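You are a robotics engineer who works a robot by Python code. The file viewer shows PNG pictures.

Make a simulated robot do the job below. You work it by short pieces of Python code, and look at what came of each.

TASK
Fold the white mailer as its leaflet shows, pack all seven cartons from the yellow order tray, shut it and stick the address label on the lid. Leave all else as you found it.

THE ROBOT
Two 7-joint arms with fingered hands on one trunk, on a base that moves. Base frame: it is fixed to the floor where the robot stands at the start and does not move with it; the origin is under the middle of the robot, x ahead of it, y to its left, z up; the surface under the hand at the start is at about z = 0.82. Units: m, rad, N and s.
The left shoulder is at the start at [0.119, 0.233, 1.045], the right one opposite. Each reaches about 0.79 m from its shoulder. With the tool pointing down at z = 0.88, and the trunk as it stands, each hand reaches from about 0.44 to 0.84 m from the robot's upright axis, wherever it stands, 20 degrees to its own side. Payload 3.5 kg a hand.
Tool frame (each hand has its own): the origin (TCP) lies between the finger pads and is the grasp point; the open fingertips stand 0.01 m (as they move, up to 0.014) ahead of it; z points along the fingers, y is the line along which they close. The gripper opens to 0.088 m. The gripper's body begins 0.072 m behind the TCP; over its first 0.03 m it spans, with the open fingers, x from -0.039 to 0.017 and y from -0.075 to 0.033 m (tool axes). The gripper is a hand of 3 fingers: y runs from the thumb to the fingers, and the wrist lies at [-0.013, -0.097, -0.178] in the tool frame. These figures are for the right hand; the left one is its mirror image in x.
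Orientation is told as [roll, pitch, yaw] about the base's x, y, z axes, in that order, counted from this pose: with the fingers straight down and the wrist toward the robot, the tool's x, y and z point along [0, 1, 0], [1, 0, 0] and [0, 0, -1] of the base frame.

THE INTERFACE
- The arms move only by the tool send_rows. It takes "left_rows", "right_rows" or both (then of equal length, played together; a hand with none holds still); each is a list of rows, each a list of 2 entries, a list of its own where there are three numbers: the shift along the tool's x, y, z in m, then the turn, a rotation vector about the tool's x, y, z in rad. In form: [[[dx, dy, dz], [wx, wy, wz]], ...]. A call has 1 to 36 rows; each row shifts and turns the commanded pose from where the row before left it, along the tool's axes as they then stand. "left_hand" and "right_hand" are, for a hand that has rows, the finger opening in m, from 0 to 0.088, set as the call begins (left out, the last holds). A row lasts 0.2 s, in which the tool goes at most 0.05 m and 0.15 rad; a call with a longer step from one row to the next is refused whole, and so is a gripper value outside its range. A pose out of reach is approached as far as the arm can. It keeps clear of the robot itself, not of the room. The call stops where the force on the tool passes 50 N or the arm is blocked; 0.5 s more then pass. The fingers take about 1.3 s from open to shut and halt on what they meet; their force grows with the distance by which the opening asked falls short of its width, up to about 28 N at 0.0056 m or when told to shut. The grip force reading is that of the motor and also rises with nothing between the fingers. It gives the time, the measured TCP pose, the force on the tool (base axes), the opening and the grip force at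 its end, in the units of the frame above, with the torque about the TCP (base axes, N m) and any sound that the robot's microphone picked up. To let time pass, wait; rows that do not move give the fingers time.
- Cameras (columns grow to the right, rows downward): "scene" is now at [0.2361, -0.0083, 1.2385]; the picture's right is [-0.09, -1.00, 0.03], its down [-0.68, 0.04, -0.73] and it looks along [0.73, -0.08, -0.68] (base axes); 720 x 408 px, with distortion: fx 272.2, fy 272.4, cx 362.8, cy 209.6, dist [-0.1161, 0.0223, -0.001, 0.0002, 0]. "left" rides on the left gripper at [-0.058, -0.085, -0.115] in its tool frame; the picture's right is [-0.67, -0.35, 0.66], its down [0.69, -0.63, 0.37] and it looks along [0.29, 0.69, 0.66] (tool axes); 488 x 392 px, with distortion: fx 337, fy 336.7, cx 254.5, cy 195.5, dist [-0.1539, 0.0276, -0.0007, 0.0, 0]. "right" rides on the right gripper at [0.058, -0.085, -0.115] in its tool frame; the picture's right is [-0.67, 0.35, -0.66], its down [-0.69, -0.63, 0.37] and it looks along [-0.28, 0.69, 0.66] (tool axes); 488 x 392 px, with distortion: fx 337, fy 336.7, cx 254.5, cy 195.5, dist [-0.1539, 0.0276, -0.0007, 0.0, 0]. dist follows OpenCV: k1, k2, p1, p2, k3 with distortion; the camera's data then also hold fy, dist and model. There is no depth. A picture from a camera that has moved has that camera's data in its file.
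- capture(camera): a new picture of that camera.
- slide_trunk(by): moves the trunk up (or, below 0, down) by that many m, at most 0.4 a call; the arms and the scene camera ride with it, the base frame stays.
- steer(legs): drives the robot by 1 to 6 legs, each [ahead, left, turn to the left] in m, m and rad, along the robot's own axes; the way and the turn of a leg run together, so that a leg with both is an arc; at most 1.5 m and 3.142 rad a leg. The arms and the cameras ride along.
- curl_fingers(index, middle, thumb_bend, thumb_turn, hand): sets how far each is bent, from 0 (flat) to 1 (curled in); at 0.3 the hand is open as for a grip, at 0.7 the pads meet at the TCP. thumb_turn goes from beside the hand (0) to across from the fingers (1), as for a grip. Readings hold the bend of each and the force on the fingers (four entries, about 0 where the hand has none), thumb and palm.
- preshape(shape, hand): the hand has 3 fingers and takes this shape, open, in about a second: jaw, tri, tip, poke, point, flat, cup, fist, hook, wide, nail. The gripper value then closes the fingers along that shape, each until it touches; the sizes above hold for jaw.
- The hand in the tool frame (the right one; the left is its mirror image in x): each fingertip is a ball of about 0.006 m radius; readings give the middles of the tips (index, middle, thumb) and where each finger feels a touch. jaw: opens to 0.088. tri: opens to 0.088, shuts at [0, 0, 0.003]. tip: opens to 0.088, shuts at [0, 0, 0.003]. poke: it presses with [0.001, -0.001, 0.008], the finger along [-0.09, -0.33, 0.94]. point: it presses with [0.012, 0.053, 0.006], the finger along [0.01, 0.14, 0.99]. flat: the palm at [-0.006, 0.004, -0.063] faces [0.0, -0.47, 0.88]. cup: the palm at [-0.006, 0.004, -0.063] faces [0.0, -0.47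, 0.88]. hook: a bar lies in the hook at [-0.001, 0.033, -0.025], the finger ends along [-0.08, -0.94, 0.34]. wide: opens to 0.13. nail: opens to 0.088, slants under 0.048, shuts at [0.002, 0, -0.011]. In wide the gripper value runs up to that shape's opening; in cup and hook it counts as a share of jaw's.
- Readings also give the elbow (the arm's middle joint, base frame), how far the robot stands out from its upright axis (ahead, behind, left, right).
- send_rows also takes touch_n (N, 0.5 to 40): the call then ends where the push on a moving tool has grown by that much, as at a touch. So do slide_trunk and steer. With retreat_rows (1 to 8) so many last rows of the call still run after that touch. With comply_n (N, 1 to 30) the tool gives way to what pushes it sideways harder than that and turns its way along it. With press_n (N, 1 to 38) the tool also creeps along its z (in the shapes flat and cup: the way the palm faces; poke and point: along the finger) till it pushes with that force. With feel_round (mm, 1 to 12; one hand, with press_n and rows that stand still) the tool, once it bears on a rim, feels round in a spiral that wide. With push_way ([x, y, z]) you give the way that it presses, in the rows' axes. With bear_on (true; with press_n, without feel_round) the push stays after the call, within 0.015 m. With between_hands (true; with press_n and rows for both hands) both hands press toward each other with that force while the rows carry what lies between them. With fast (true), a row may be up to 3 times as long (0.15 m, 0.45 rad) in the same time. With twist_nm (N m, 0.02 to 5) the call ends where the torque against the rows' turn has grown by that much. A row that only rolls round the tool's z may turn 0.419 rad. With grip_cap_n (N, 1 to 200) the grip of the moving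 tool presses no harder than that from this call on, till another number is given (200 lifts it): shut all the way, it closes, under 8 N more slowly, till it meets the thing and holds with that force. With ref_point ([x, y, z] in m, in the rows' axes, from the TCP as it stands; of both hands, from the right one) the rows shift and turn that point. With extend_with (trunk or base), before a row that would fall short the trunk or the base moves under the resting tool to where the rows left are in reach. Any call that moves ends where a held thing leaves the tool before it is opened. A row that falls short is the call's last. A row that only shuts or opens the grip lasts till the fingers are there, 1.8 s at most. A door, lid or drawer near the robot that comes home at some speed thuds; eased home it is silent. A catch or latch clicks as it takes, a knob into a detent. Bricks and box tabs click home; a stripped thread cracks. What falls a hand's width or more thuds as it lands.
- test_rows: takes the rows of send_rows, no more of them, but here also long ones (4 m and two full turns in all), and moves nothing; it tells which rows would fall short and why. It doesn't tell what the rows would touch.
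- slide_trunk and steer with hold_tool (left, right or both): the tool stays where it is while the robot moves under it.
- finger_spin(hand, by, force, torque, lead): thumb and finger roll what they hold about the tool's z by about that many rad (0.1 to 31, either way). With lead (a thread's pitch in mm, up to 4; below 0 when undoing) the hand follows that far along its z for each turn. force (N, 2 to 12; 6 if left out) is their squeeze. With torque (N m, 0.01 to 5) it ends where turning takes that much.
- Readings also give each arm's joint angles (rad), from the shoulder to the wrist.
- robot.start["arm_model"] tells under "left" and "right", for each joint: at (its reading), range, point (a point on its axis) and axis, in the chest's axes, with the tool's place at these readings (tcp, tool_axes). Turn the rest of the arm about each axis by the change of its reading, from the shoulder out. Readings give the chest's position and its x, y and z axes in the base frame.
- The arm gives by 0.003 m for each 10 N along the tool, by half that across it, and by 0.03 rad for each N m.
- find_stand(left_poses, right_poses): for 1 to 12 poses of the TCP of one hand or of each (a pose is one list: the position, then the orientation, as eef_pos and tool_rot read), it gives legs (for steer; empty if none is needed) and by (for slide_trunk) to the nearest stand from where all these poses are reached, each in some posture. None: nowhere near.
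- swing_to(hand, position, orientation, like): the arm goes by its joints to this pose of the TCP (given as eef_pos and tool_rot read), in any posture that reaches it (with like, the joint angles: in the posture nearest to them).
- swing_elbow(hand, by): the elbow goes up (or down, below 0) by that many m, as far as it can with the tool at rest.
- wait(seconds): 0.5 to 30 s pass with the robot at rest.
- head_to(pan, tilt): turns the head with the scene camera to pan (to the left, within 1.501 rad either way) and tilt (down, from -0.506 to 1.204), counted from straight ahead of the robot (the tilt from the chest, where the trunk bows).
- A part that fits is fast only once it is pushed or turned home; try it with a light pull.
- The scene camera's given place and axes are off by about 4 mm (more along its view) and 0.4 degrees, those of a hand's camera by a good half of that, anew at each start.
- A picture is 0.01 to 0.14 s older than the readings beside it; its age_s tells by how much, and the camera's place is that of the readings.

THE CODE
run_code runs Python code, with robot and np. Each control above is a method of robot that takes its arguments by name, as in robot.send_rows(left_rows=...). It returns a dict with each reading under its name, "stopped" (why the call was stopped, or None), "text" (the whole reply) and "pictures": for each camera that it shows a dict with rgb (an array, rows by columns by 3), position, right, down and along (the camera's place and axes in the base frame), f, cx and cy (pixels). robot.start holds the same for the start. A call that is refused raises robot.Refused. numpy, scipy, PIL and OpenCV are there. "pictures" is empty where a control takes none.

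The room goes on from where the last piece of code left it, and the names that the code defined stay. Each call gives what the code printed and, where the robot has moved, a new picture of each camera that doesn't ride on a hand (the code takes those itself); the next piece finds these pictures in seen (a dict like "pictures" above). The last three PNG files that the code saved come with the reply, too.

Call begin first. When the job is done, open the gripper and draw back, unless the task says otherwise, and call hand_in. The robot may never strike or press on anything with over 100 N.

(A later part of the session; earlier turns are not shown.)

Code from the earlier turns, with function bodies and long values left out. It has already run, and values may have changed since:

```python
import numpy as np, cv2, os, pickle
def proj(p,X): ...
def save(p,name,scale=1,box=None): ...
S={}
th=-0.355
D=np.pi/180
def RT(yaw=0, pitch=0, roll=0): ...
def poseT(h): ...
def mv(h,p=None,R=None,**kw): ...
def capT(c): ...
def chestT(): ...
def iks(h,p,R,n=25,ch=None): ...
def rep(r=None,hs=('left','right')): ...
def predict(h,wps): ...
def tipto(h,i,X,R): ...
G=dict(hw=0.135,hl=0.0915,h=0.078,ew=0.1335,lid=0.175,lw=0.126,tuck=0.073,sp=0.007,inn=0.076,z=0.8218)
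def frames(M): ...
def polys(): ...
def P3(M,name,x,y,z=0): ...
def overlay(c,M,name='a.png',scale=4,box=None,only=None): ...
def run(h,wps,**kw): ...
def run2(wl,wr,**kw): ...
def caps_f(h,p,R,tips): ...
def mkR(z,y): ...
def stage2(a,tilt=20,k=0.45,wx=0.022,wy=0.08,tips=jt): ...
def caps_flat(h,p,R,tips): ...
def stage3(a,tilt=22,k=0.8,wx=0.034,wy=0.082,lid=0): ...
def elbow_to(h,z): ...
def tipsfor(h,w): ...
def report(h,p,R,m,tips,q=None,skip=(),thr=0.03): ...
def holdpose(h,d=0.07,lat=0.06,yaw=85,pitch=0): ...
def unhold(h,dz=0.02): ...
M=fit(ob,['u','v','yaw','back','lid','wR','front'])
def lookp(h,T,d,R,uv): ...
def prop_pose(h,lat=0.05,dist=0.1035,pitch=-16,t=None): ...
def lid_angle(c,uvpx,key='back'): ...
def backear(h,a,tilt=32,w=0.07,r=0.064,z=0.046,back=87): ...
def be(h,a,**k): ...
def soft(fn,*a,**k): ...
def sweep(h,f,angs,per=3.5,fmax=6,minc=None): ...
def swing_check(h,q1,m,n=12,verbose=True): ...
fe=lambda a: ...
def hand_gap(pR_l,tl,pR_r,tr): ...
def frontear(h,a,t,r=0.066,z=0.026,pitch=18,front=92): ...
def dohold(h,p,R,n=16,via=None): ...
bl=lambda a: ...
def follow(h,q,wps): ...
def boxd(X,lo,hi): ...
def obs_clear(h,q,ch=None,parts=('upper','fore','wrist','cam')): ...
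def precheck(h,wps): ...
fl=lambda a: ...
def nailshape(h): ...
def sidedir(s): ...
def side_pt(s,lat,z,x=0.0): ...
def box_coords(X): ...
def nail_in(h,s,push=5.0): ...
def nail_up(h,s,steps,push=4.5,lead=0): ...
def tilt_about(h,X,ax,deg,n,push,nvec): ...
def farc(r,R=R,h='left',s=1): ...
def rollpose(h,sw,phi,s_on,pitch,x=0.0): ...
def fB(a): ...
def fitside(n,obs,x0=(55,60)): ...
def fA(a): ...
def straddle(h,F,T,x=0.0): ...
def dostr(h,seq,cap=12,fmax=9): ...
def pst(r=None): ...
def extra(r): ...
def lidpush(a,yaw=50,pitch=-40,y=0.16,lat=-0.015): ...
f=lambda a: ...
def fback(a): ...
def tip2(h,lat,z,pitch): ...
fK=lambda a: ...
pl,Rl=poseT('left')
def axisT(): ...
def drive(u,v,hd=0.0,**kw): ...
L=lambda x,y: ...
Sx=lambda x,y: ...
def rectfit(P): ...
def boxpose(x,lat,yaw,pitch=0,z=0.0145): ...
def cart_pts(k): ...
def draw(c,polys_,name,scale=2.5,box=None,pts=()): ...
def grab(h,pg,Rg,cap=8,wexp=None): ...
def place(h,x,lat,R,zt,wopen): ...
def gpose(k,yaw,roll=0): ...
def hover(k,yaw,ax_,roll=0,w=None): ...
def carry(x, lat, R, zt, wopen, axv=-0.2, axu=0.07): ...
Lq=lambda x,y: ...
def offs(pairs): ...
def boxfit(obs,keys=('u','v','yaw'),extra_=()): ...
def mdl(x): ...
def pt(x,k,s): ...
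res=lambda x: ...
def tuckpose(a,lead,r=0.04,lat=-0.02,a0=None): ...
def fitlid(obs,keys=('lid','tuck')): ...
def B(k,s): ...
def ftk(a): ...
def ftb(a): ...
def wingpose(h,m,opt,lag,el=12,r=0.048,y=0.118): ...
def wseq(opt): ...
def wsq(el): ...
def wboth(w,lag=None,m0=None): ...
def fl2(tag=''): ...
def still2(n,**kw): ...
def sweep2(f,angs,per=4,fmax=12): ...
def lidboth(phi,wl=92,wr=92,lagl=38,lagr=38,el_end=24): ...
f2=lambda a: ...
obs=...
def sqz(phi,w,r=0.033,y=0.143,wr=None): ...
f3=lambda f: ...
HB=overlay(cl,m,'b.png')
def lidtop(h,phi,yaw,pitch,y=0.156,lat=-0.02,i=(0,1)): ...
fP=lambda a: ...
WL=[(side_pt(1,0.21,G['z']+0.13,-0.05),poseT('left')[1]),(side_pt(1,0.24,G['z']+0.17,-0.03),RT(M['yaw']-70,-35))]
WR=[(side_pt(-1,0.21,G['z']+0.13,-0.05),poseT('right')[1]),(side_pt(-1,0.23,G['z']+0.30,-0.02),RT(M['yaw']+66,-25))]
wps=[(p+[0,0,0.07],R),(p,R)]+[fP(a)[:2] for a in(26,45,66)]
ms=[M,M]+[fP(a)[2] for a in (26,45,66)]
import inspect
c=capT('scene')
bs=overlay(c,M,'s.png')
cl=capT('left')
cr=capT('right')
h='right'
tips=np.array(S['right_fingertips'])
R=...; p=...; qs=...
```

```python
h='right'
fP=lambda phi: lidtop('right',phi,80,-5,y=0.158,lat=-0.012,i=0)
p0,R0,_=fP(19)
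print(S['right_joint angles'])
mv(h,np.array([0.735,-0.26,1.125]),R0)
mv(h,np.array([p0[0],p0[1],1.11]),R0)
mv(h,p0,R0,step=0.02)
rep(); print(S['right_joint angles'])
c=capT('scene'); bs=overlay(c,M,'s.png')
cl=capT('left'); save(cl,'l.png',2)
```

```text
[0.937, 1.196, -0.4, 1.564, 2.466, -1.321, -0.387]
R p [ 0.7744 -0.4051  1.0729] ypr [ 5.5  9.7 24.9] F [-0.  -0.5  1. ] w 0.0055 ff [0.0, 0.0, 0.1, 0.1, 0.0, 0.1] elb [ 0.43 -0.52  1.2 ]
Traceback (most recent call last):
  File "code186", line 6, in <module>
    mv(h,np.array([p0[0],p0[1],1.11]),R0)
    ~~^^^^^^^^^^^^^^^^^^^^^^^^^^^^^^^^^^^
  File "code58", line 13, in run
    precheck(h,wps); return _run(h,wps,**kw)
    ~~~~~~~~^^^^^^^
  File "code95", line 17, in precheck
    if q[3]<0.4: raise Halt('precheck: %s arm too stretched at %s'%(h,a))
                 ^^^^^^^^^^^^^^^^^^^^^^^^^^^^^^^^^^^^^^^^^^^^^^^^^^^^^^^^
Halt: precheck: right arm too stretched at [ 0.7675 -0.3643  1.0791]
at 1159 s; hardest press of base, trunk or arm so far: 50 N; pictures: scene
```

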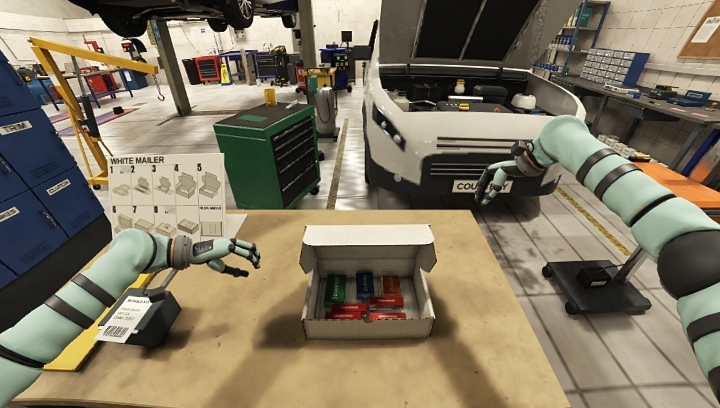

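```python
print(S['text'][-1500:])
print(S['right_joint angles'],S['left_joint angles'])
am=robot.start['arm_model']['right']
print([ (j['range']) for j in am['joints']] if 'joints' in am else am)
print(chestT())
for yaw,pitch in [(80,-5),(70,-15),(60,-20),(60,-30),(45,-20)]:
    for phi in (19,66):
        p,R,m=lidtop(h,phi,yaw,pitch,y=0.158,lat=-0.012,i=0)
        print(yaw,pitch,phi)
        for q in iks(h,p,R,n=14): print('   ',q[0].round(2),round(q[1],2),q[2].round(2))
```

```text
time_s: 1159.0
left_eef_pos: [0.6482, -0.1272, 0.9925]
left_tool_rot: [-0.006, -0.603, -1.579]
left_ft_force: [0.3, 0.8, -0.6]
left_torque: [-0.01, 0.0, 0.01]
left_gripper_width: 0.0195
left_grasp_force: 0.1
left_shape: jaw
left_bend: [0.62, 0.61, 0.61, 1.0]
left_finger forces: [0.0, 0.0, 0.0, 0.0, 0.0, 0.2]
left_fingertips: [[-0.0054, 0.0151, 0.0034], [0.0095, 0.0165, 0.0037], [-0.0004, -0.0172, 0.0028]]
left_joint angles: [0.581, 1.063, -0.353, 1.599, 2.494, -1.103, -0.831]
left_elbow: [0.4353, 0.2304, 1.0581]
right_eef_pos: [0.5853, -0.649, 1.0729]
right_tool_rot: [0.435, 0.17, -0.259]
right_ft_force: [-0.2, -0.5, 1.0]
right_torque: [0.0, 0.02, 0.04]
right_gripper_width: 0.0055
right_grasp_force: 0.1
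right_shape: jaw
right_bend: [0.66, 0.67, 0.68, 1.0]
right_finger forces: [0.0, 0.0, 0.1, 0.1, 0.0, 0.1]
right_fingertips: [[0.0045, 0.01, 0.0037], [-0.0089, 0.009, 0.0041], [0.0004, -0.0109, 0.0028]]
right_joint angles: [1.424, 0.972, -0.93, 0.918, 2.147, -1.454, 0.667]
right_elbow: [0.218, -0.6386, 1.1962]
right joints allow a turn about the tool's z of: [1.222, -0.524]
trunk travel left (down, up): [-0.256, 0.199]
robot x, y, heading: [0.0834, -0.1453, -0.388]
stands out: [0.708, 0.264, 0.556, 0.47]
chest position: [0.0856, -0.1481, 1.1793]
chest axes: [[0.9208, -0.3745, -0.1091], [0.3767, 0.9263, -0.0002], [0.1011, -0.0409, 0.994]]
head pan, tilt: [0.002, 0.499]
hardest press of base, trunk or arm so far: 50 N
stops so far: 4
[1.424, 0.972, -0.93, 0.918, 2.147, -1.454, 0.667] [0.581, 1.063, -0.353, 1.599, 2.494, -1.103, -0.831]
{'at': [2.16281, 1.41319, -1.14546, 2.22041, -2.18166, 1.934, -2.44922], 'range': [[-1.15192, 2.96706], [-0.40143, 2.56563], [-2.56563, 2.56563], [0.03491, 2.51327], [-2.86234, 2.86234], [-2.86234, 2.86234], [-3.00197, 3.00197]], 'point': [[0.0355, -0.173, 0.0003], [0.0519, -0.2312, 0.03], [0.0848, -0.3021, 0.0754], [0.1745, -0.4495, 0.1999], [0.203, -0.3681, 0.2419], [0.229, -0.1798, 0.2828], [0.2733, -0.1798, 0.2503]], 'axis': [[-0.0012, -0.9553, 0.2955], [0.5613, -0.2452, -0.7905], [0.3646, -0.7842, 0.5021], [-0.8178, -0.0118, 0.5753], [0.134, 0.9684, 0.2104], [0.0762, 0.667, -0.7412], [0.8062, 0.0003, -0.5917]], 'slides': [False, False, False, False, False, False, False], 'tcp': [0.373, -0.1671, 0.1404], 'tool_axes': [[0.0001, 1.0, 0.0006], [0.9577, -0.0003, 0.2878], [0.2878, 0.0005, -0.9577]]}
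(array([ 0.1317, -0.1091,  1.1793]), array([[ 0.9936,  0.0312,  0.109 ],
       [-0.0311,  0.9995, -0.0032],
       [-0.1091, -0.0002,  0.994 ]]))
80 -5 19
80 -5 66
    [ 1.7   0.13 -1.78  0.22 -1.51  2.52 -0.23] 0.18 [ 0.47 -0.27  1.17]
    [ 1.73  0.11 -2.1   0.21 -2.36 -2.5  -1.43] 0.17 [ 0.47 -0.27  1.17]
    [ 1.73 -0.05  2.15  0.19 -0.09 -2.84 -1.27] 0.02 [ 0.47 -0.27  1.17]
70 -15 19
70 -15 66
    [ 1.67  0.49 -1.64  0.82 -1.07  1.86  0.34] 0.79 [ 0.48 -0.37  1.2 ]
    [ 1.46  0.44 -1.09  0.82 -1.69  2.08  0.39] 0.78 [ 0.48 -0.38  1.15]
    [ 1.87  0.41 -2.21  0.82 -2.52 -1.79 -1.89] 0.34 [ 0.48 -0.34  1.24]
    [ 1.34  0.34 -0.68  0.81  2.65 -2.34 -1.1 ] 0.21 [ 0.47 -0.36  1.11]
    [ 1.92 -0.2   2.37  0.81 -0.36 -2.62 -1.78] 0.19 [ 0.45 -0.21  1.2 ]
60 -20 19
60 -20 66
    [ 1.49  0.64 -1.31  1.08 -1.22  1.62  0.66] 1.04 [ 0.47 -0.43  1.17]
    [ 1.28  0.51 -0.83  1.07 -1.78  1.91  0.68] 0.92 [ 0.46 -0.42  1.11]
    [ 1.19  0.41 -0.57  1.07  2.47 -2.11 -1.08] 0.39 [ 0.46 -0.4   1.08]
    [ 1.93  0.54 -2.25  1.07 -2.54 -1.45 -2.06] 0.32 [ 0.47 -0.37  1.27]
    [ 1.98 -0.26  2.38  1.07 -0.3  -2.54 -1.9 ] 0.14 [ 0.44 -0.19  1.21]
60 -30 19
60 -30 66
    [ 1.47  0.72 -1.37  1.19 -1.01  1.44  0.56] 1.13 [ 0.46 -0.46  1.17]
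    [ 1.15  0.52 -0.68  1.18 -1.8   1.85  0.63] 0.93 [ 0.45 -0.43  1.07]
    [ 1.09  0.42 -0.47  1.17  2.41 -2.03 -1.21] 0.45 [ 0.44 -0.41  1.05]
    [ 1.9   0.63 -2.2   1.18 -2.53 -1.33 -2.28] 0.33 [ 0.47 -0.4   1.26]
    [ 1.99 -0.26  2.43  1.18 -0.2  -2.58 -2.06] 0.14 [ 0.44 -0.19  1.22]
45 -20 19
    [ 1.74  0.11  1.61  0.2   0.35 -2.25 -1.35] 0.16 [ 0.48 -0.31  1.2 ]
    [ 1.74  0.31 -1.54  0.2  -1.08  1.97  0.43] 0.16 [ 0.48 -0.31  1.2 ]
45 -20 66
    [ 1.35  0.73 -1.13  1.32 -1.34  1.37  1.09] 1.13 [ 0.45 -0.47  1.14]
    [ 1.13  0.55 -0.66  1.31 -1.89  1.73  1.07] 0.95 [ 0.44 -0.44  1.07]
    [ 1.68  0.78 -1.7   1.32 -0.7   1.11  0.88] 0.86 [ 0.46 -0.45  1.22]
    [ 1.08  0.47 -0.52  1.31  2.25 -1.86 -0.93] 0.61 [ 0.44 -0.43  1.05]
    [ 2.    0.63 -2.3   1.31 -2.53 -1.09 -2.12] 0.26 [ 0.46 -0.4   1.29]
    [ 2.03 -0.35  2.36  1.31 -0.23 -2.43 -1.9 ] 0.05 [ 0.42 -0.16  1.22]
at 1159 s; hardest press of base, trunk or arm so far: 50 N; pictures: none, as the robot has not moved
```

```python
import dis, types, builtins
def gl(code):
    s=set()
    for ins in dis.get_instructions(code):
        if ins.opname=='LOAD_GLOBAL': s.add(ins.argval)
    for k in code.co_consts:
        if isinstance(k,types.CodeType): s|=gl(k)
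    return s
used={}
for nm,f_ in list(globals().items()):
    if isinstance(f_,types.FunctionType) and f_.__globals__ is globals():
        for g_ in gl(f_.__code__):
            if g_ in globals() and not isinstance(globals()[g_],(types.FunctionType,types.ModuleType,type)): used.setdefault(g_,[]).append(nm)
for k_,v_ in used.items(): print(k_,v_[:8])
R0=np.array([[0,1,0],[1,0,0],[0,0,-1.]])
rep()
```

```text
R0 ['rpy2R', 'R2rpy', 'RT', 'rep']
robot ['cap', 'go', 'test', 'tst', 'shape', 'swing', 'still', 'elbow_to']
S ['upd', 'pose', 'brief', 'tipsT', 'FT', 'rep', 'chestT', 'swing']
CAM ['lookpose', 'lookp']
th ['T2B', 'B2T', 'orthoT', 'poseT', 'FT', 'toT', 'chestT', 'swing']
D ['RT', 'rep', 'wall_pts', 'arcpt', 'child', 'frames', 'about', 'stage1']
KNOWN ['rep', 'extra']
_A ['fk', 'ik', 'iks']
ELBMIN ['check']
Z0 ['step_rel', 'tilt_about', 'still2']
H ['wall_state']
G ['frames', 'polys', 'holdpose', 'prop_pose', 'nail_up', 'farc', 'fback', 'straddle']
M ['fit', 'stage1', 'stage2', 'stage3', 'holdpose', 'backear', 'prop_pose', 'frontear']
ax ['stage1']
t0 ['stage1']
MINCL ['precheck']
ALL ['report']
tr ['fe']
OBS ['obs_clear']
tl ['fl']
R ['fback']
h ['fback', 'fA', 'fB', 'pst', 'lidpush', 'fK', 'hover', 'carry']
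K ['fK']
C ['cart_pts', 'gpose', 'hover', 'offs']
cl ['offs']
ob ['res']
el ['wboth']
L p [0.652  0.106  0.9925] ypr [-70.1 -34.5  -0.3] F [ 0.   0.9 -0.6] w 0.0195 ff [0.0, 0.0, 0.0, 0.0, 0.0, 0.2] elb [0.33 0.37 1.06]
R p [ 0.7744 -0.4051  1.0729] ypr [ 5.5  9.7 24.9] F [-0.  -0.5  1. ] w 0.0055 ff [0.0, 0.0, 0.1, 0.1, 0.0, 0.1] elb [ 0.43 -0.52  1.2 ]
at 1159 s; hardest press of base, trunk or arm so far: 50 N; pictures: none, as the robot has not moved
```

```python
_pre0=precheck
def precheck(h,wps):
    assert np.allclose(R0,[[0,1,0],[1,0,0],[0,0,-1]]) and abs(D-np.pi/180)<1e-9 and abs(th+0.355)<1e-6, 'constants clobbered'
    return _pre0(h,wps)
h='right'
mv(h,np.array([0.70,-0.36,1.125]),RT(65,-22))
print(S['right_joint angles'])
for yaw,pitch in [(80,-5),(75,-10),(70,-15)]:
    f_=lambda phi: lidtop('right',phi,yaw,pitch,y=0.158,lat=-0.012,i=0)
    pa,Ra,_=f_(19)
    print(yaw,pitch)
    print(predict(h,[(np.array([0.735,-0.26,1.125]),Ra),(np.array([pa[0],pa[1],1.11]),Ra),(pa,Ra),f_(45)[:2],f_(66)[:2]]))
```

```text
R p [ 0.7005 -0.358   1.1245] ypr [ 65.3 -22.   -0.1] F [0.6 0.3 0.7] w 0.0055 ff [0.0, 0.1, 0.0, 0.0, 0.0, 0.1] elb [ 0.38 -0.57  1.15]
[1.117, 1.084, -0.508, 1.36, 2.419, -1.422, -0.37]
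80 -5
{'elb': array([ 0.44, -0.48,  1.11]), 'zmin': np.float64(1.105), 'margin': 0.44, 'err': np.float64(0.0), 'q': array([ 1.19,  0.74, -0.9 ,  1.57,  1.97, -1.28, -0.15])}
75 -10
{'elb': array([ 0.42, -0.5 ,  1.09]), 'zmin': np.float64(1.094), 'margin': 0.47, 'err': np.float64(0.0), 'q': array([ 1.12,  0.77, -0.87,  1.65,  1.88, -1.15, -0.1 ])}
70 -15
{'elb': array([ 0.41, -0.51,  1.08]), 'zmin': np.float64(1.083), 'margin': 0.49, 'err': np.float64(0.0), 'q': array([ 1.06,  0.81, -0.85,  1.73,  1.76, -1.01, -0.05])}
at 1161 s; hardest press of base, trunk or arm so far: 50 N; pictures: scene
```

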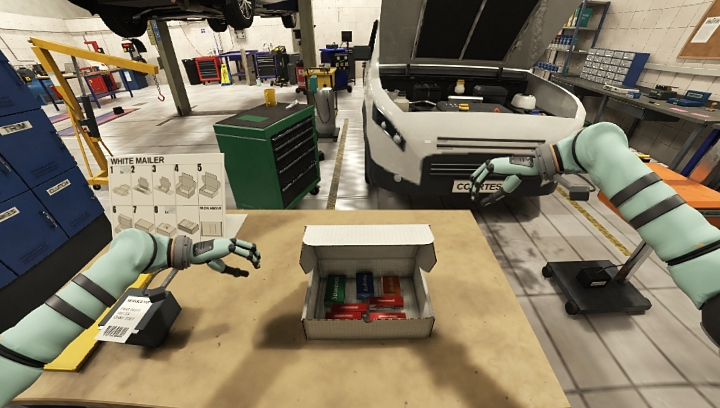

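```python
fP=lambda phi: lidtop('right',phi,78,-7,y=0.158,lat=-0.012,i=0)
pa,Ra,_=fP(19)
mv(h,np.array([0.735,-0.26,1.125]),Ra)
mv(h,np.array([pa[0],pa[1],1.11]),Ra)
mv(h,pa,Ra,step=0.02)
print(S['right_joint angles'],pa)
c=capT('scene'); bs=overlay(c,M,'s.png')
cl_=capT('left'); save(cl_,'l.png',2)
```

```text
R p [ 0.7337 -0.2618  1.1238] ypr [77.1 -7.1  0.1] F [-0.3 -0.   0.7] w 0.0055 ff [0.0, 0.0, 0.0, 0.1, 0.0, 0.0] elb [ 0.46 -0.47  1.19]
R p [ 0.7327 -0.1589  1.1095] ypr [77.2 -6.9 -0.1] F [ 0.7  0.4 -0.4] w 0.0056 ff [0.0, 0.0, 0.0, 0.1, 0.0, 0.0] elb [ 0.48 -0.41  1.19]
R p [ 0.7323 -0.1618  1.0572] ypr [77.8 -6.8 -0.1] F [ 0.3 -0.3  0. ] w 0.0056 ff [0.1, 0.0, 0.0, 0.0, 0.0, 0.0] elb [ 0.47 -0.42  1.16]
[1.438, 0.572, -0.817, 1.028, 2.171, -1.484, -0.323] [ 0.7323 -0.1604  1.0566]
at 1165 s; hardest press of base, trunk or arm so far: 50 N; pictures: scene, s.png, l.png
```

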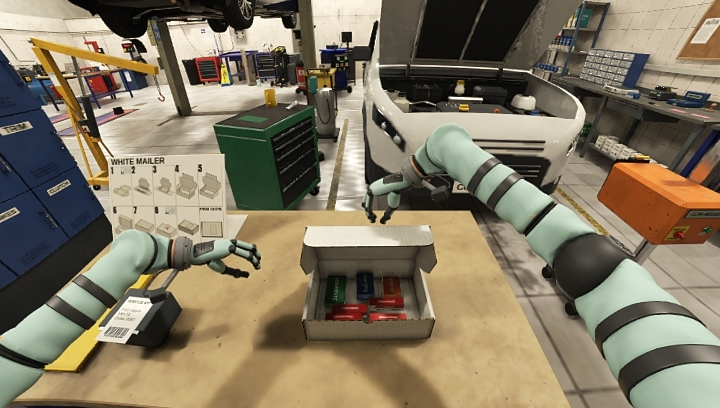

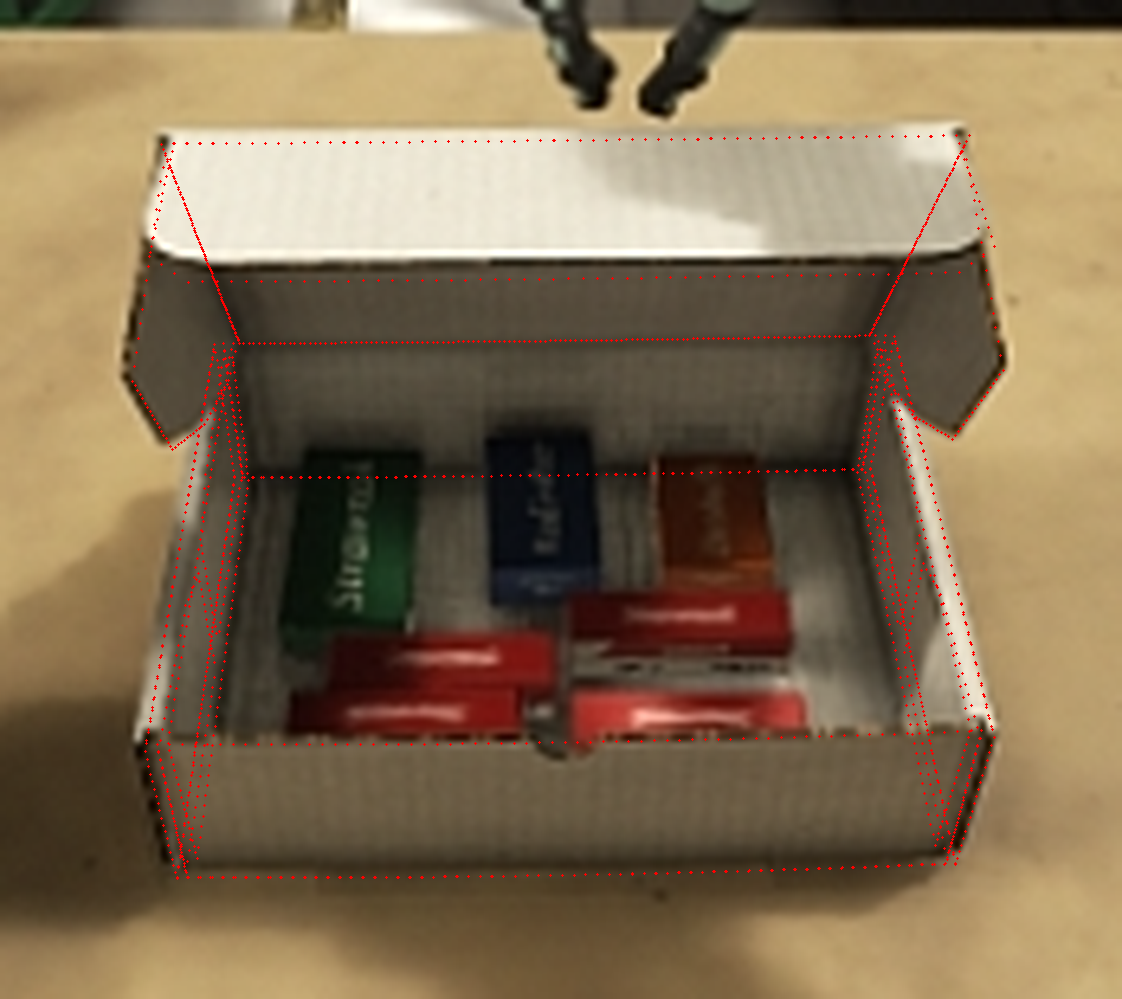

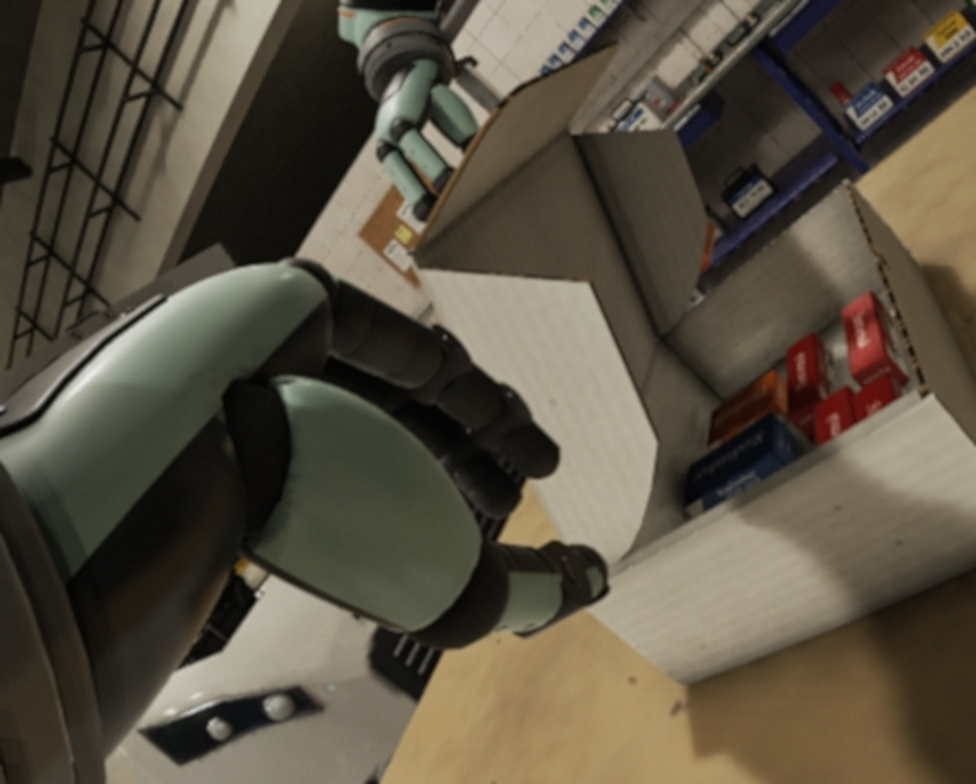

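```python
fP=lambda phi: lidtop('right',phi,78,-7,y=0.158,lat=-0.003,i=0)
sweep(h,fP,[19,25,30,35,40,45,50],per=2,fmax=4.5)
c=capT('scene'); bs=overlay(c,dict(M,lid=50),'s.png')
cl_=capT('left'); save(cl_,'l.png',2)
```

```text
25 [ 0.9 -0.5  0.3] [0.0, 0.0, 0.1, 0.0, 0.7, 0.0] [array([ 0.708 , -0.162 ,  1.0415])]
30 [ 2.6 -0.3  0.3] [1.6, 0.0, 0.1, 0.0, 0.9, 0.0] [array([ 0.6997, -0.1371,  1.0382]), array([ 0.6982, -0.1603,  1.0356])]
35 [2.8 0.5 0.7] [0.1, 0.0, 0.0, 0.1, 0.0, 0.0] []
40 [ 2.  -0.7  2.4] [2.5, 0.0, 0.0, 0.0, 0.6, 0.0] [array([ 0.6771, -0.1308,  1.0236]), array([ 0.6765, -0.1557,  1.0229])]
45 [1.6 0.8 1.8] [1.4, 0.0, 0.0, 0.0, 1.1, 0.0] [array([ 0.6653, -0.1395,  1.0156]), array([ 0.6637, -0.1649,  1.0138])]
50 [ 1.4 -0.6  0.5] [0.7, 0.0, 0.1, 0.0, 0.8, 0.0] [array([ 0.653 , -0.1361,  1.0052]), array([ 0.6537, -0.1596,  1.0033])]
at 1171 s; hardest press of base, trunk or arm so far: 50 N; pictures: scene, s.png, l.png
```

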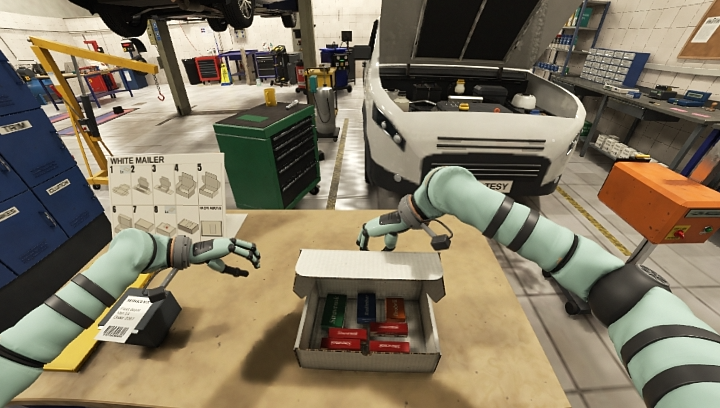

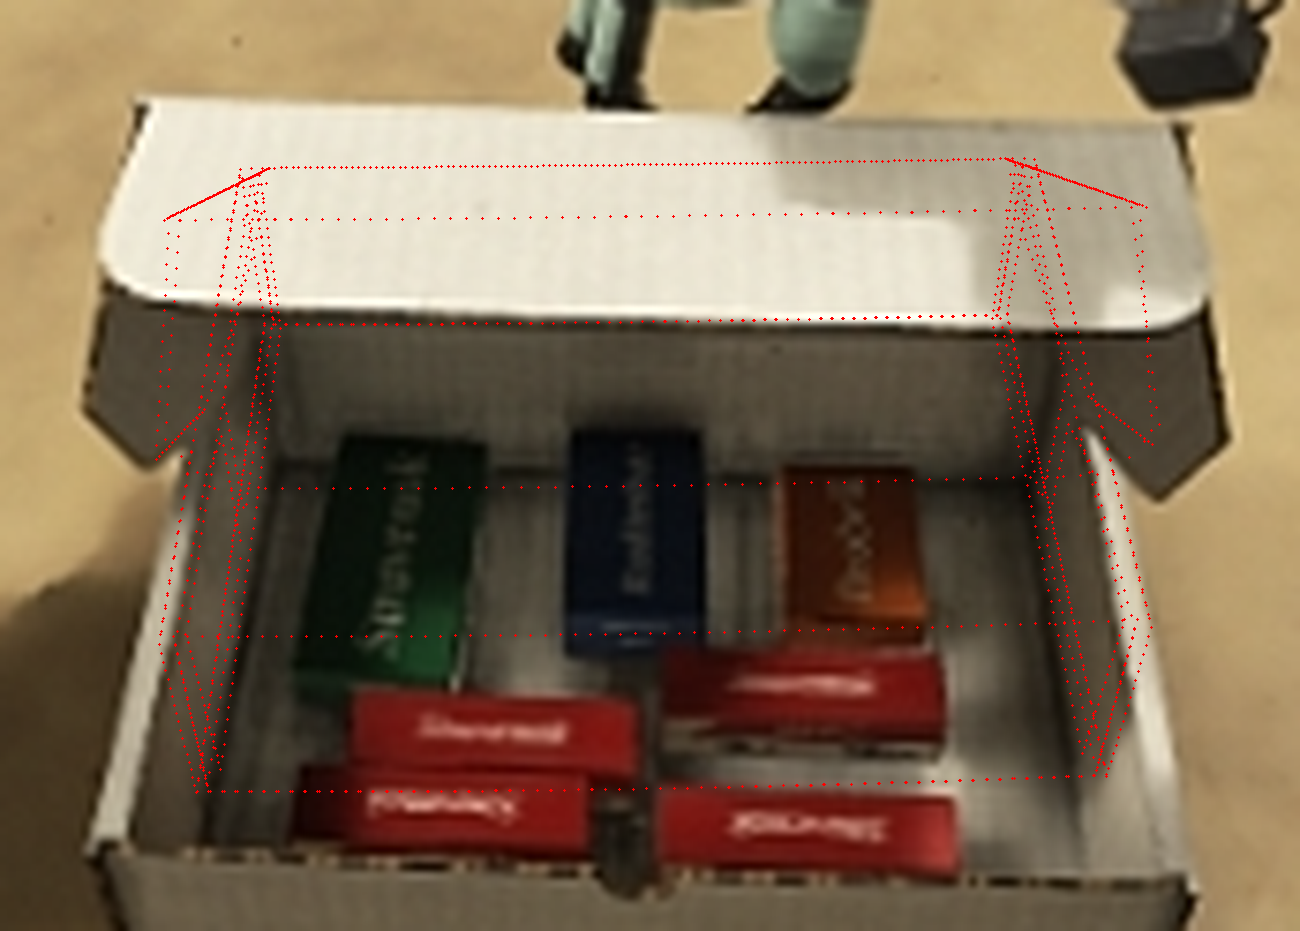

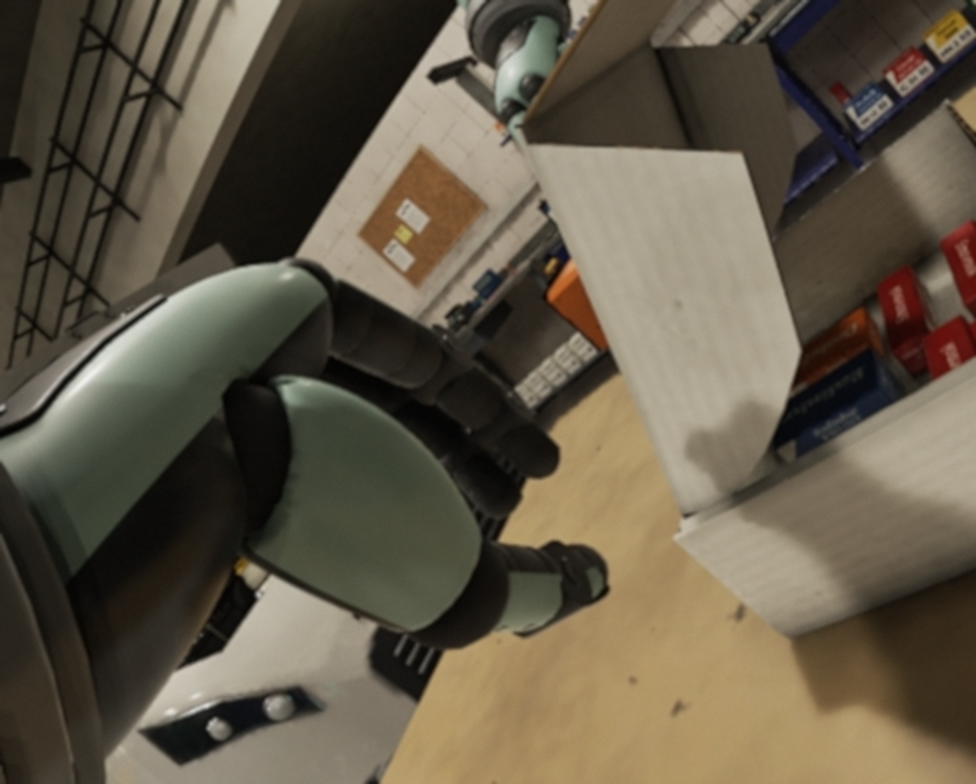

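```python
c1=capT('scene'); l1=capT('left')
p_,R_=poseT('right')
mv('right',p_+np.array([0.025,0,0.012]),R_,step=0.006)
c=capT('scene'); bs=save(c,'s.png',6,(280,230,470,385)); print(bs)
cl_=capT('left'); save(cl_,'l.png',6,(310,150,488,330))
cr_=capT('right'); save(cr_,'r.png',2.5)
```

```text
R p [ 0.685  -0.1501  1.0231] ypr [77.5 -7.3  0.2] F [ 0.6  0.7 -0.2] w 0.0082 ff [0.0, 0.0, 0.0, 0.1, 0.0, 0.0] elb [ 0.46 -0.46  1.13]
None
at 1172 s; hardest press of base, trunk or arm so far: 50 N; pictures: scene, s.png, l.png, r.png
```

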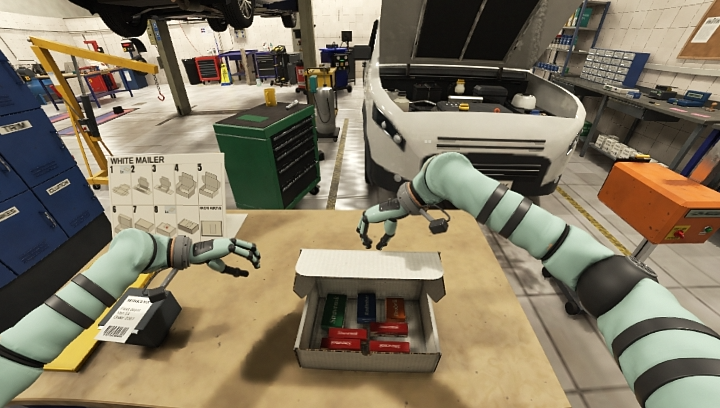

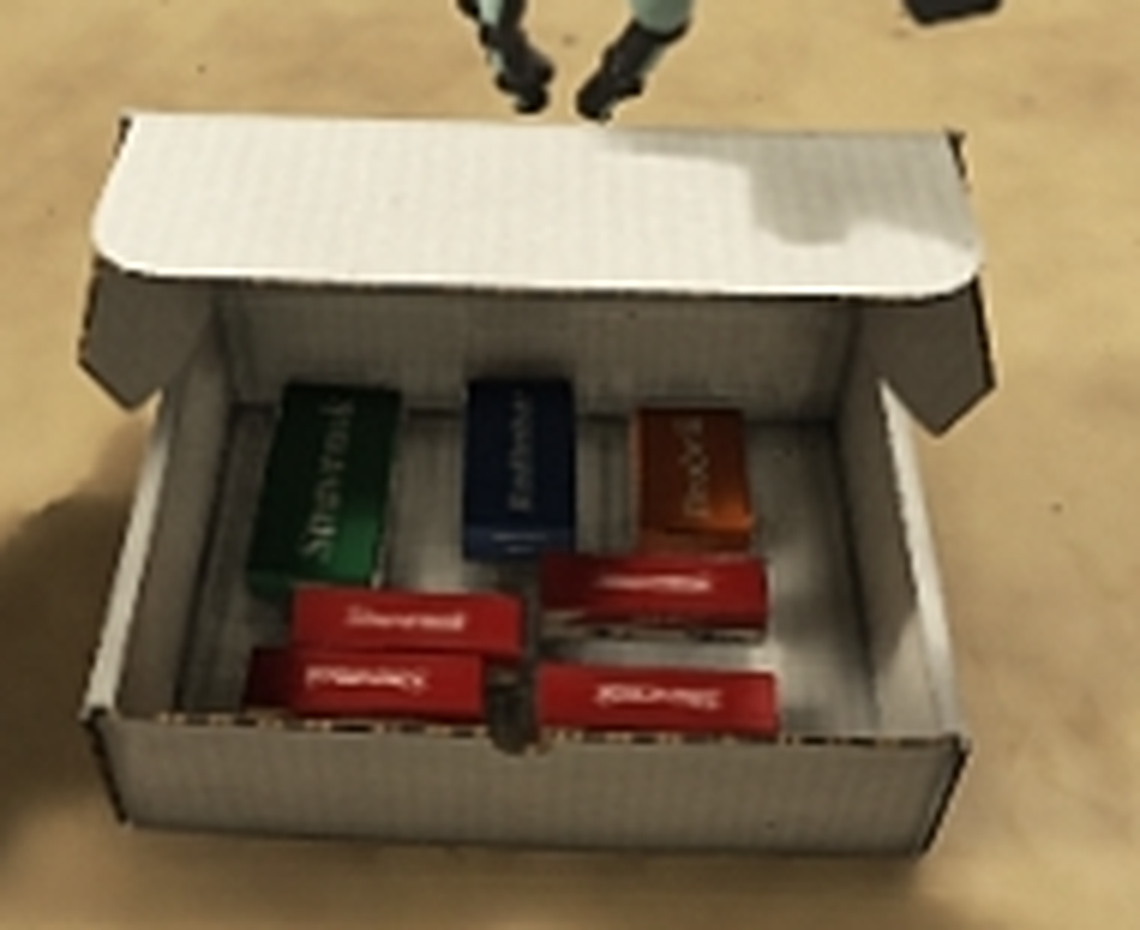

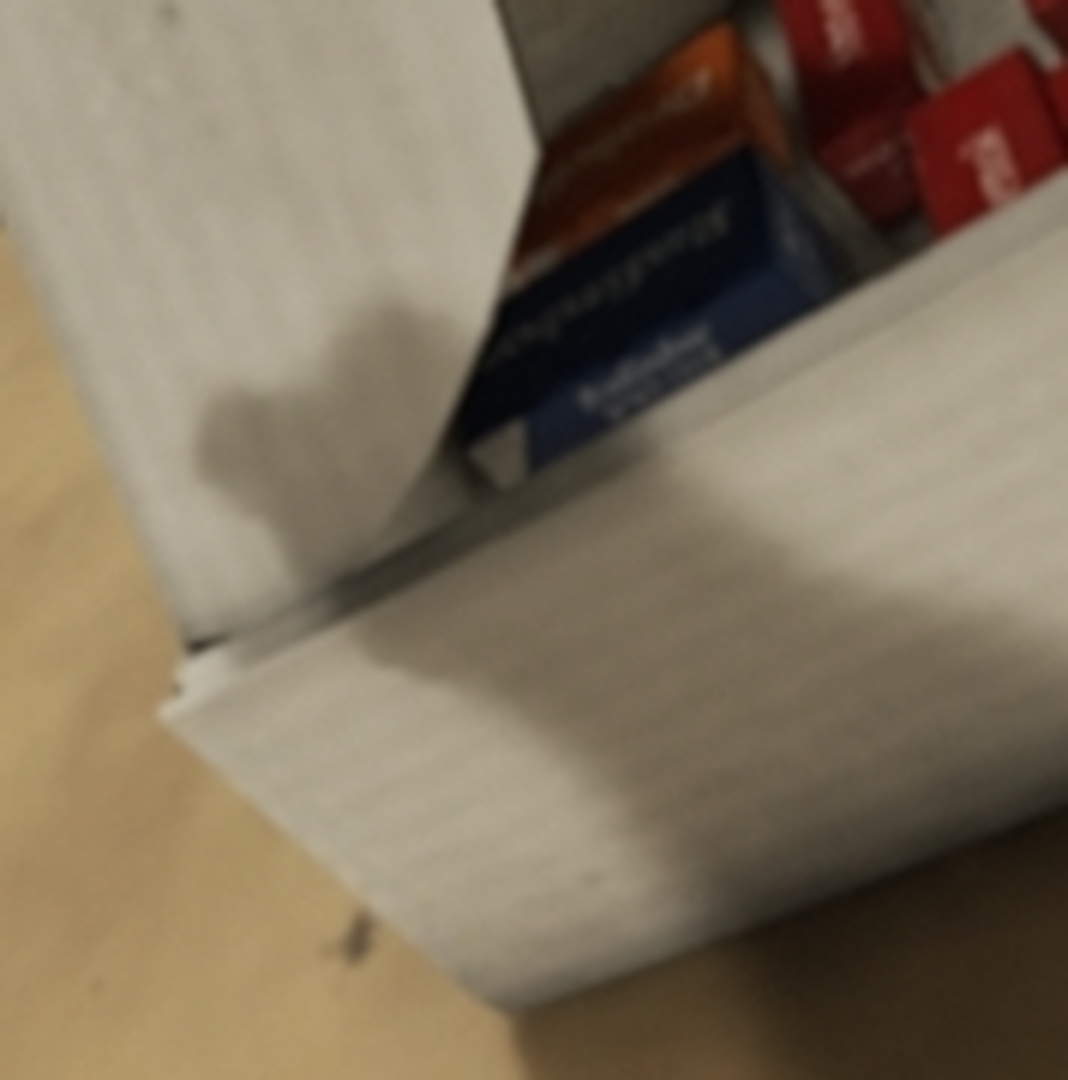

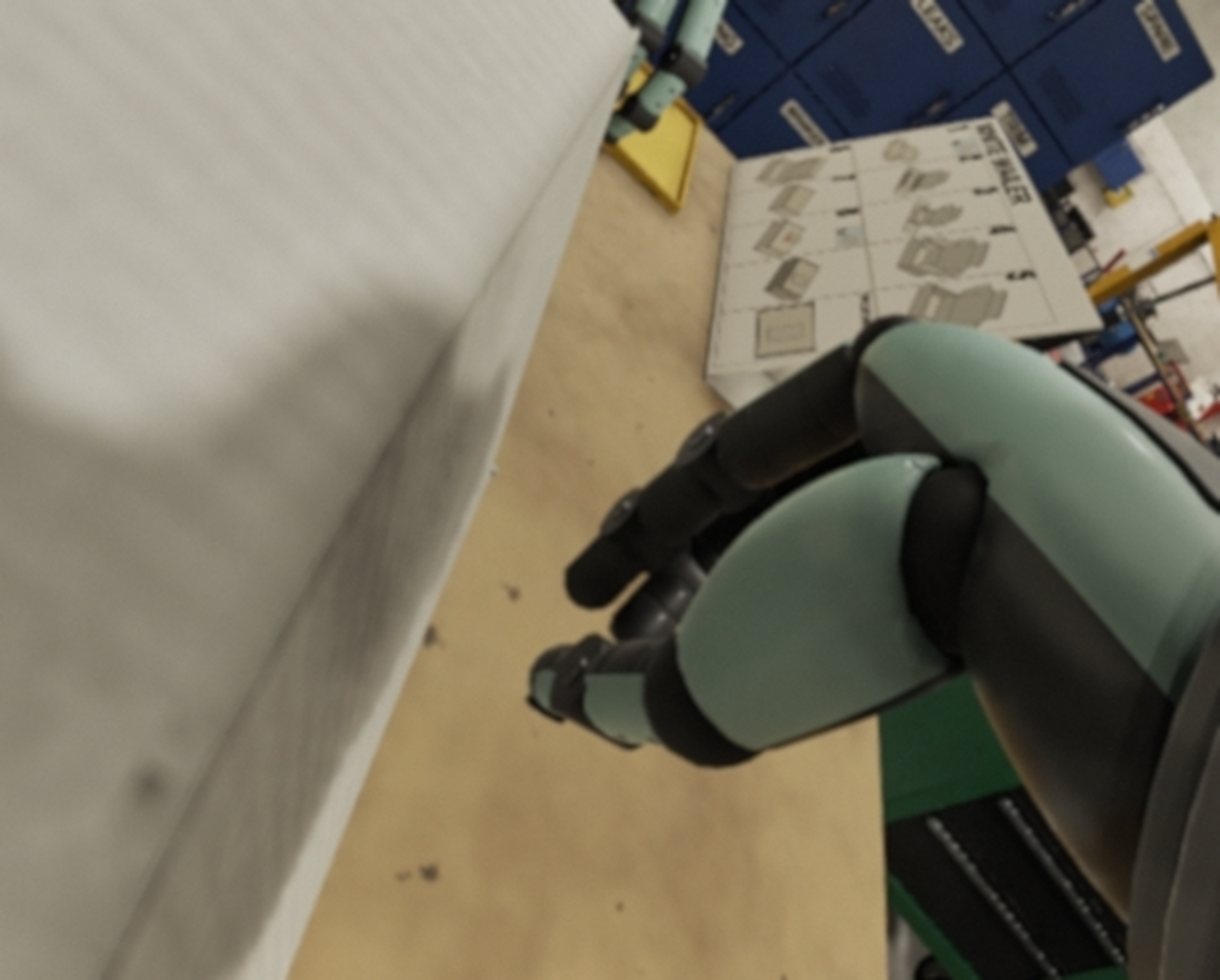

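```python
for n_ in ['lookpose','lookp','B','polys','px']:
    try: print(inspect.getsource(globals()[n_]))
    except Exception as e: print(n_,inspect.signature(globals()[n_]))
sc=lambda x,y:(280+x/6-0.5,230+y/6-0.5)
lc=lambda x,y:(310+x/6-0.5,150+y/6-0.5)
print(P3(M,'front',0.08,0.137),P3(M,'lid',0.179,0.127),P3(M,'tuck',0.07,0.1),P3(M,'wL',0.05,0.1),P3(M,'wL',0.05,0.0))
pl=polys(M)
print(type(pl),len(pl))
obs=[(c,'front',(0.08,0.139,0),sc(84,712)),(c,'front',(0.08,-0.139,0),sc(970,740)),(c,'front',(0.0,0.139,0),sc(120,824)),(c,'front',(0.0,-0.139,0),sc(925,856)),
     (c,'lid',(0.18,0.129,-0.001),sc(122,116)),(c,'lid',(0.18,-0.129,-0.001),sc(962,131)),
     (cl_,'lid',(0.18,0.129,-0.001),(526/2,141/2)),(cl_,'base',(0.093,0.139,0.081),lc(160,712)),(cl_,'base',(0.093,0.139,0.0),lc(515,1012))]
for o_ in obs: print(proj(o_[0],P3(M,o_[1],*o_[2])).round(0),np.round(o_[3]))
```

```text
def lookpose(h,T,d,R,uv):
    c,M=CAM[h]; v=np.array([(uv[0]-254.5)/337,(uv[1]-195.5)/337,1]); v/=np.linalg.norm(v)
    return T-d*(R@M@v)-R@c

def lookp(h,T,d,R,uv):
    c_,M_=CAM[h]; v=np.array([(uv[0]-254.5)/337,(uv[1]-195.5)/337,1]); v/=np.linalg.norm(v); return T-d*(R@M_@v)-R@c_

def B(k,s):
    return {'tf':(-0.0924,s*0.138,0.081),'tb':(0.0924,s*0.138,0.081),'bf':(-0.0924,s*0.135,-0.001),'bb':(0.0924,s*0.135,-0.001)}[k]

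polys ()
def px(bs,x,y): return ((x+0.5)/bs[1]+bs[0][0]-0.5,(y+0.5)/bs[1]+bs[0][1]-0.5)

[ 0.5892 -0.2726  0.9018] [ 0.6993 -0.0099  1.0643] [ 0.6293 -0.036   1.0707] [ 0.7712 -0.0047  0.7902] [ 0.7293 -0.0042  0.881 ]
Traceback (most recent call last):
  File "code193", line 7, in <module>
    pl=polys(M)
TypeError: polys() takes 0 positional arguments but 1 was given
at 1172 s; hardest press of base, trunk or arm so far: 50 N; pictures: none, as the robot has not moved
```

```python
obs=[(c,'base',B('tf',1),sc(84,712)),(c,'base',B('tf',-1),sc(970,740)),(c,'base',B('bf',1),sc(120,824)),(c,'base',B('bf',-1),sc(925,856)),
     (c,'lid',(0.18,0.129,-0.001),sc(122,116)),(c,'lid',(0.18,-0.129,-0.001),sc(962,131)),
     (cl_,'lid',(0.18,0.129,-0.001),(526/2,141/2)),(cl_,'base',B('tb',1),lc(160,712)),(cl_,'base',B('bb',1),lc(515,1012))]
M=boxfit(obs,('u','v','yaw','lid'))
bs=overlay(c,M,'s.png'); bl=overlay(cl_,M,'l.png',box=(244,0,488,330))
print(polys()['wL'] if isinstance(polys(),dict) else polys())
```

```text
{'u': np.float64(0.6125), 'v': np.float64(-0.1356), 'yaw': np.float64(-3.6426), 'lid': np.float64(27.7473)} [ 1.6  0.8  0.   0.6  3.3  1.2 -1.4  0.  -0.8  1.6  1.9  2.4 -4.  -5.6 -2.   1.1 -2.9  1.1]
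[(0, -0.003), (0.02, -0.008), (0.045, -0.035), (0.068, -0.078), (0.068, -0.15), (0, -0.172)]
at 1172 s; hardest press of base, trunk or arm so far: 50 N; pictures: s.png, l.png
```

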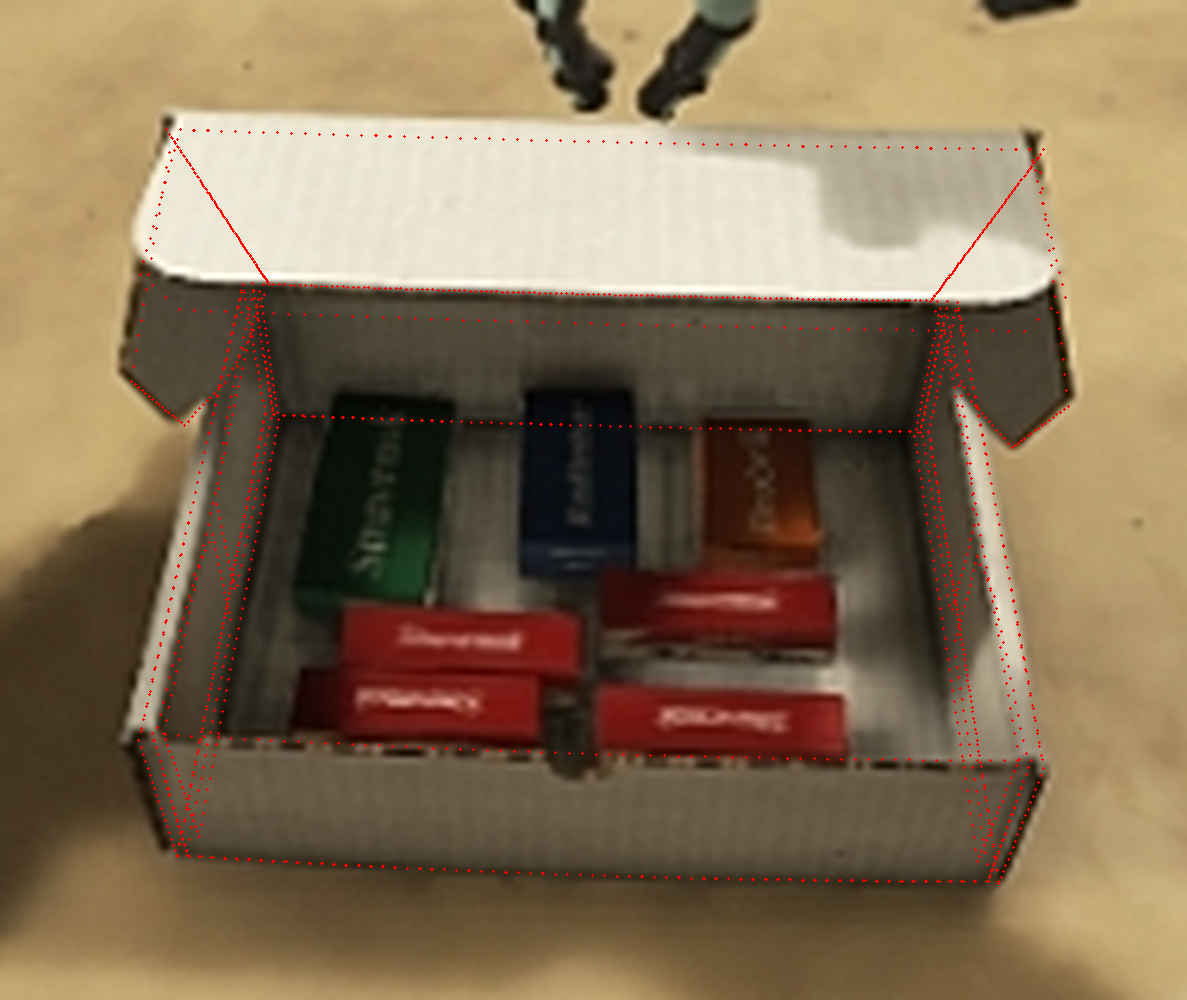

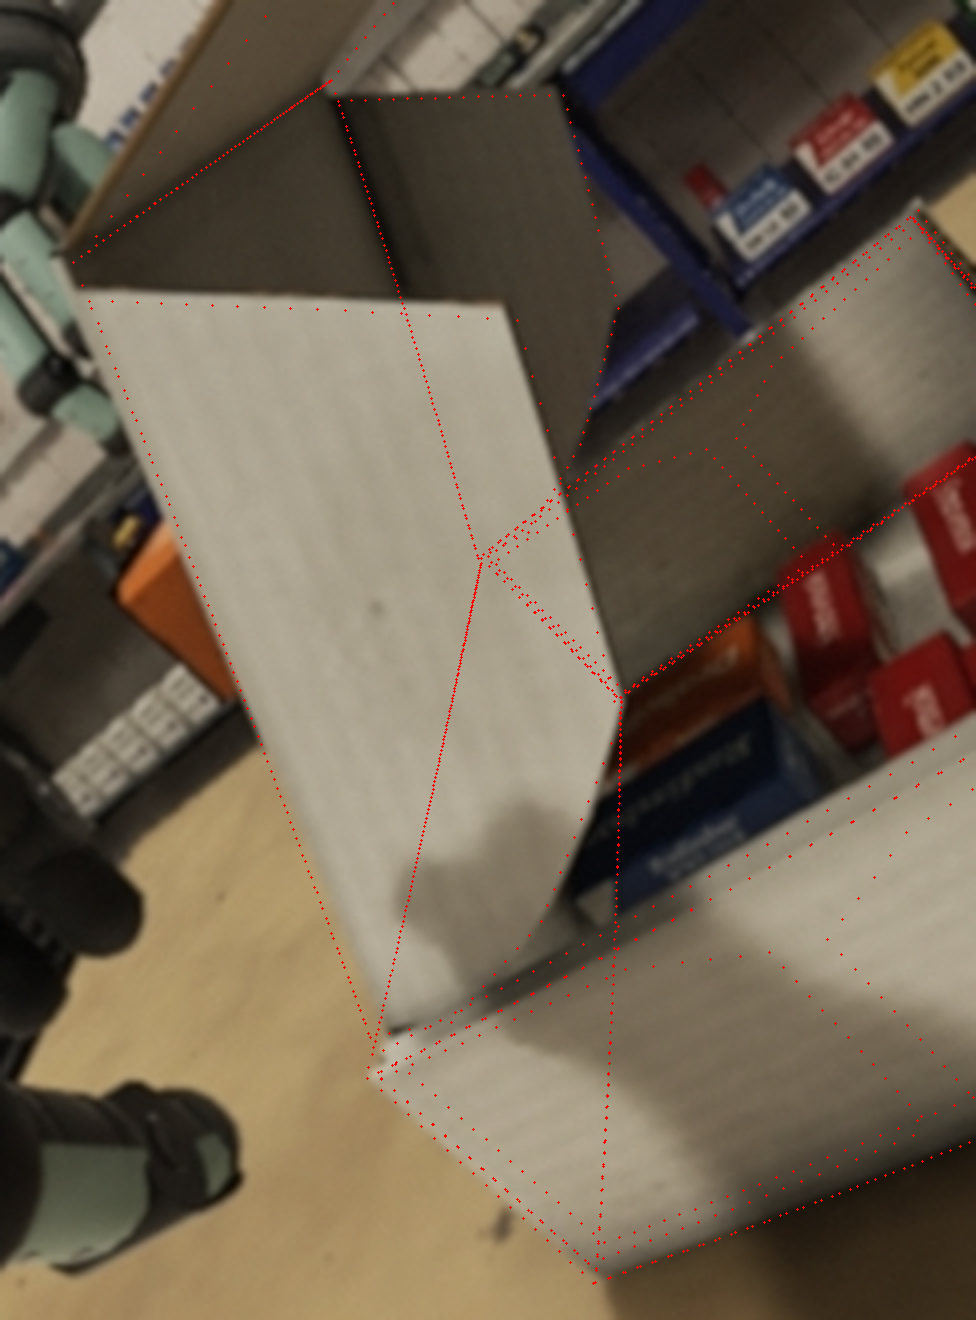

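```python
h='right'
p_,R_=poseT(h)
mv(h,np.array([0.69,-0.17,1.11]),R_)
Rr=RT(M['yaw']+62,-28)
mv(h,np.array([0.66,-0.35,1.11]),Rr)
T_=P3(M,'base',0.07,-0.13,0.085)
pp=lookp(h,T_,0.20,Rr,(110,230)); print(pp, report(h,pp,Rr,M,tipsfor(h,0.008),thr=0.05))
print(predict(h,[(pp,Rr)]))
```

```text
R p [ 0.6897 -0.17    1.1115] ypr [77.4 -7.3  0.3] F [-0.6 -0.2 -0.4] w 0.0082 ff [0.1, 0.1, 0.1, 0.1, 0.0, 0.0] elb [ 0.46 -0.46  1.18]
R p [ 0.6587 -0.3493  1.1104] ypr [ 58.2 -27.8   0.2] F [-0.2  0.   0.5] w 0.0082 ff [0.1, 0.0, 0.0, 0.0, 0.0, 0.0] elb [ 0.33 -0.61  1.13]
[ 0.6968 -0.3214  0.9628] {'idx': (0.046, 'wR')}
{'elb': array([ 0.35, -0.56,  1.04]), 'zmin': np.float64(1.045), 'margin': 0.64, 'err': np.float64(0.0), 'q': array([ 0.75,  0.9 , -0.47,  1.47,  2.1 , -0.99, -0.62])}
at 1175 s; hardest press of base, trunk or arm so far: 50 N; pictures: scene
```

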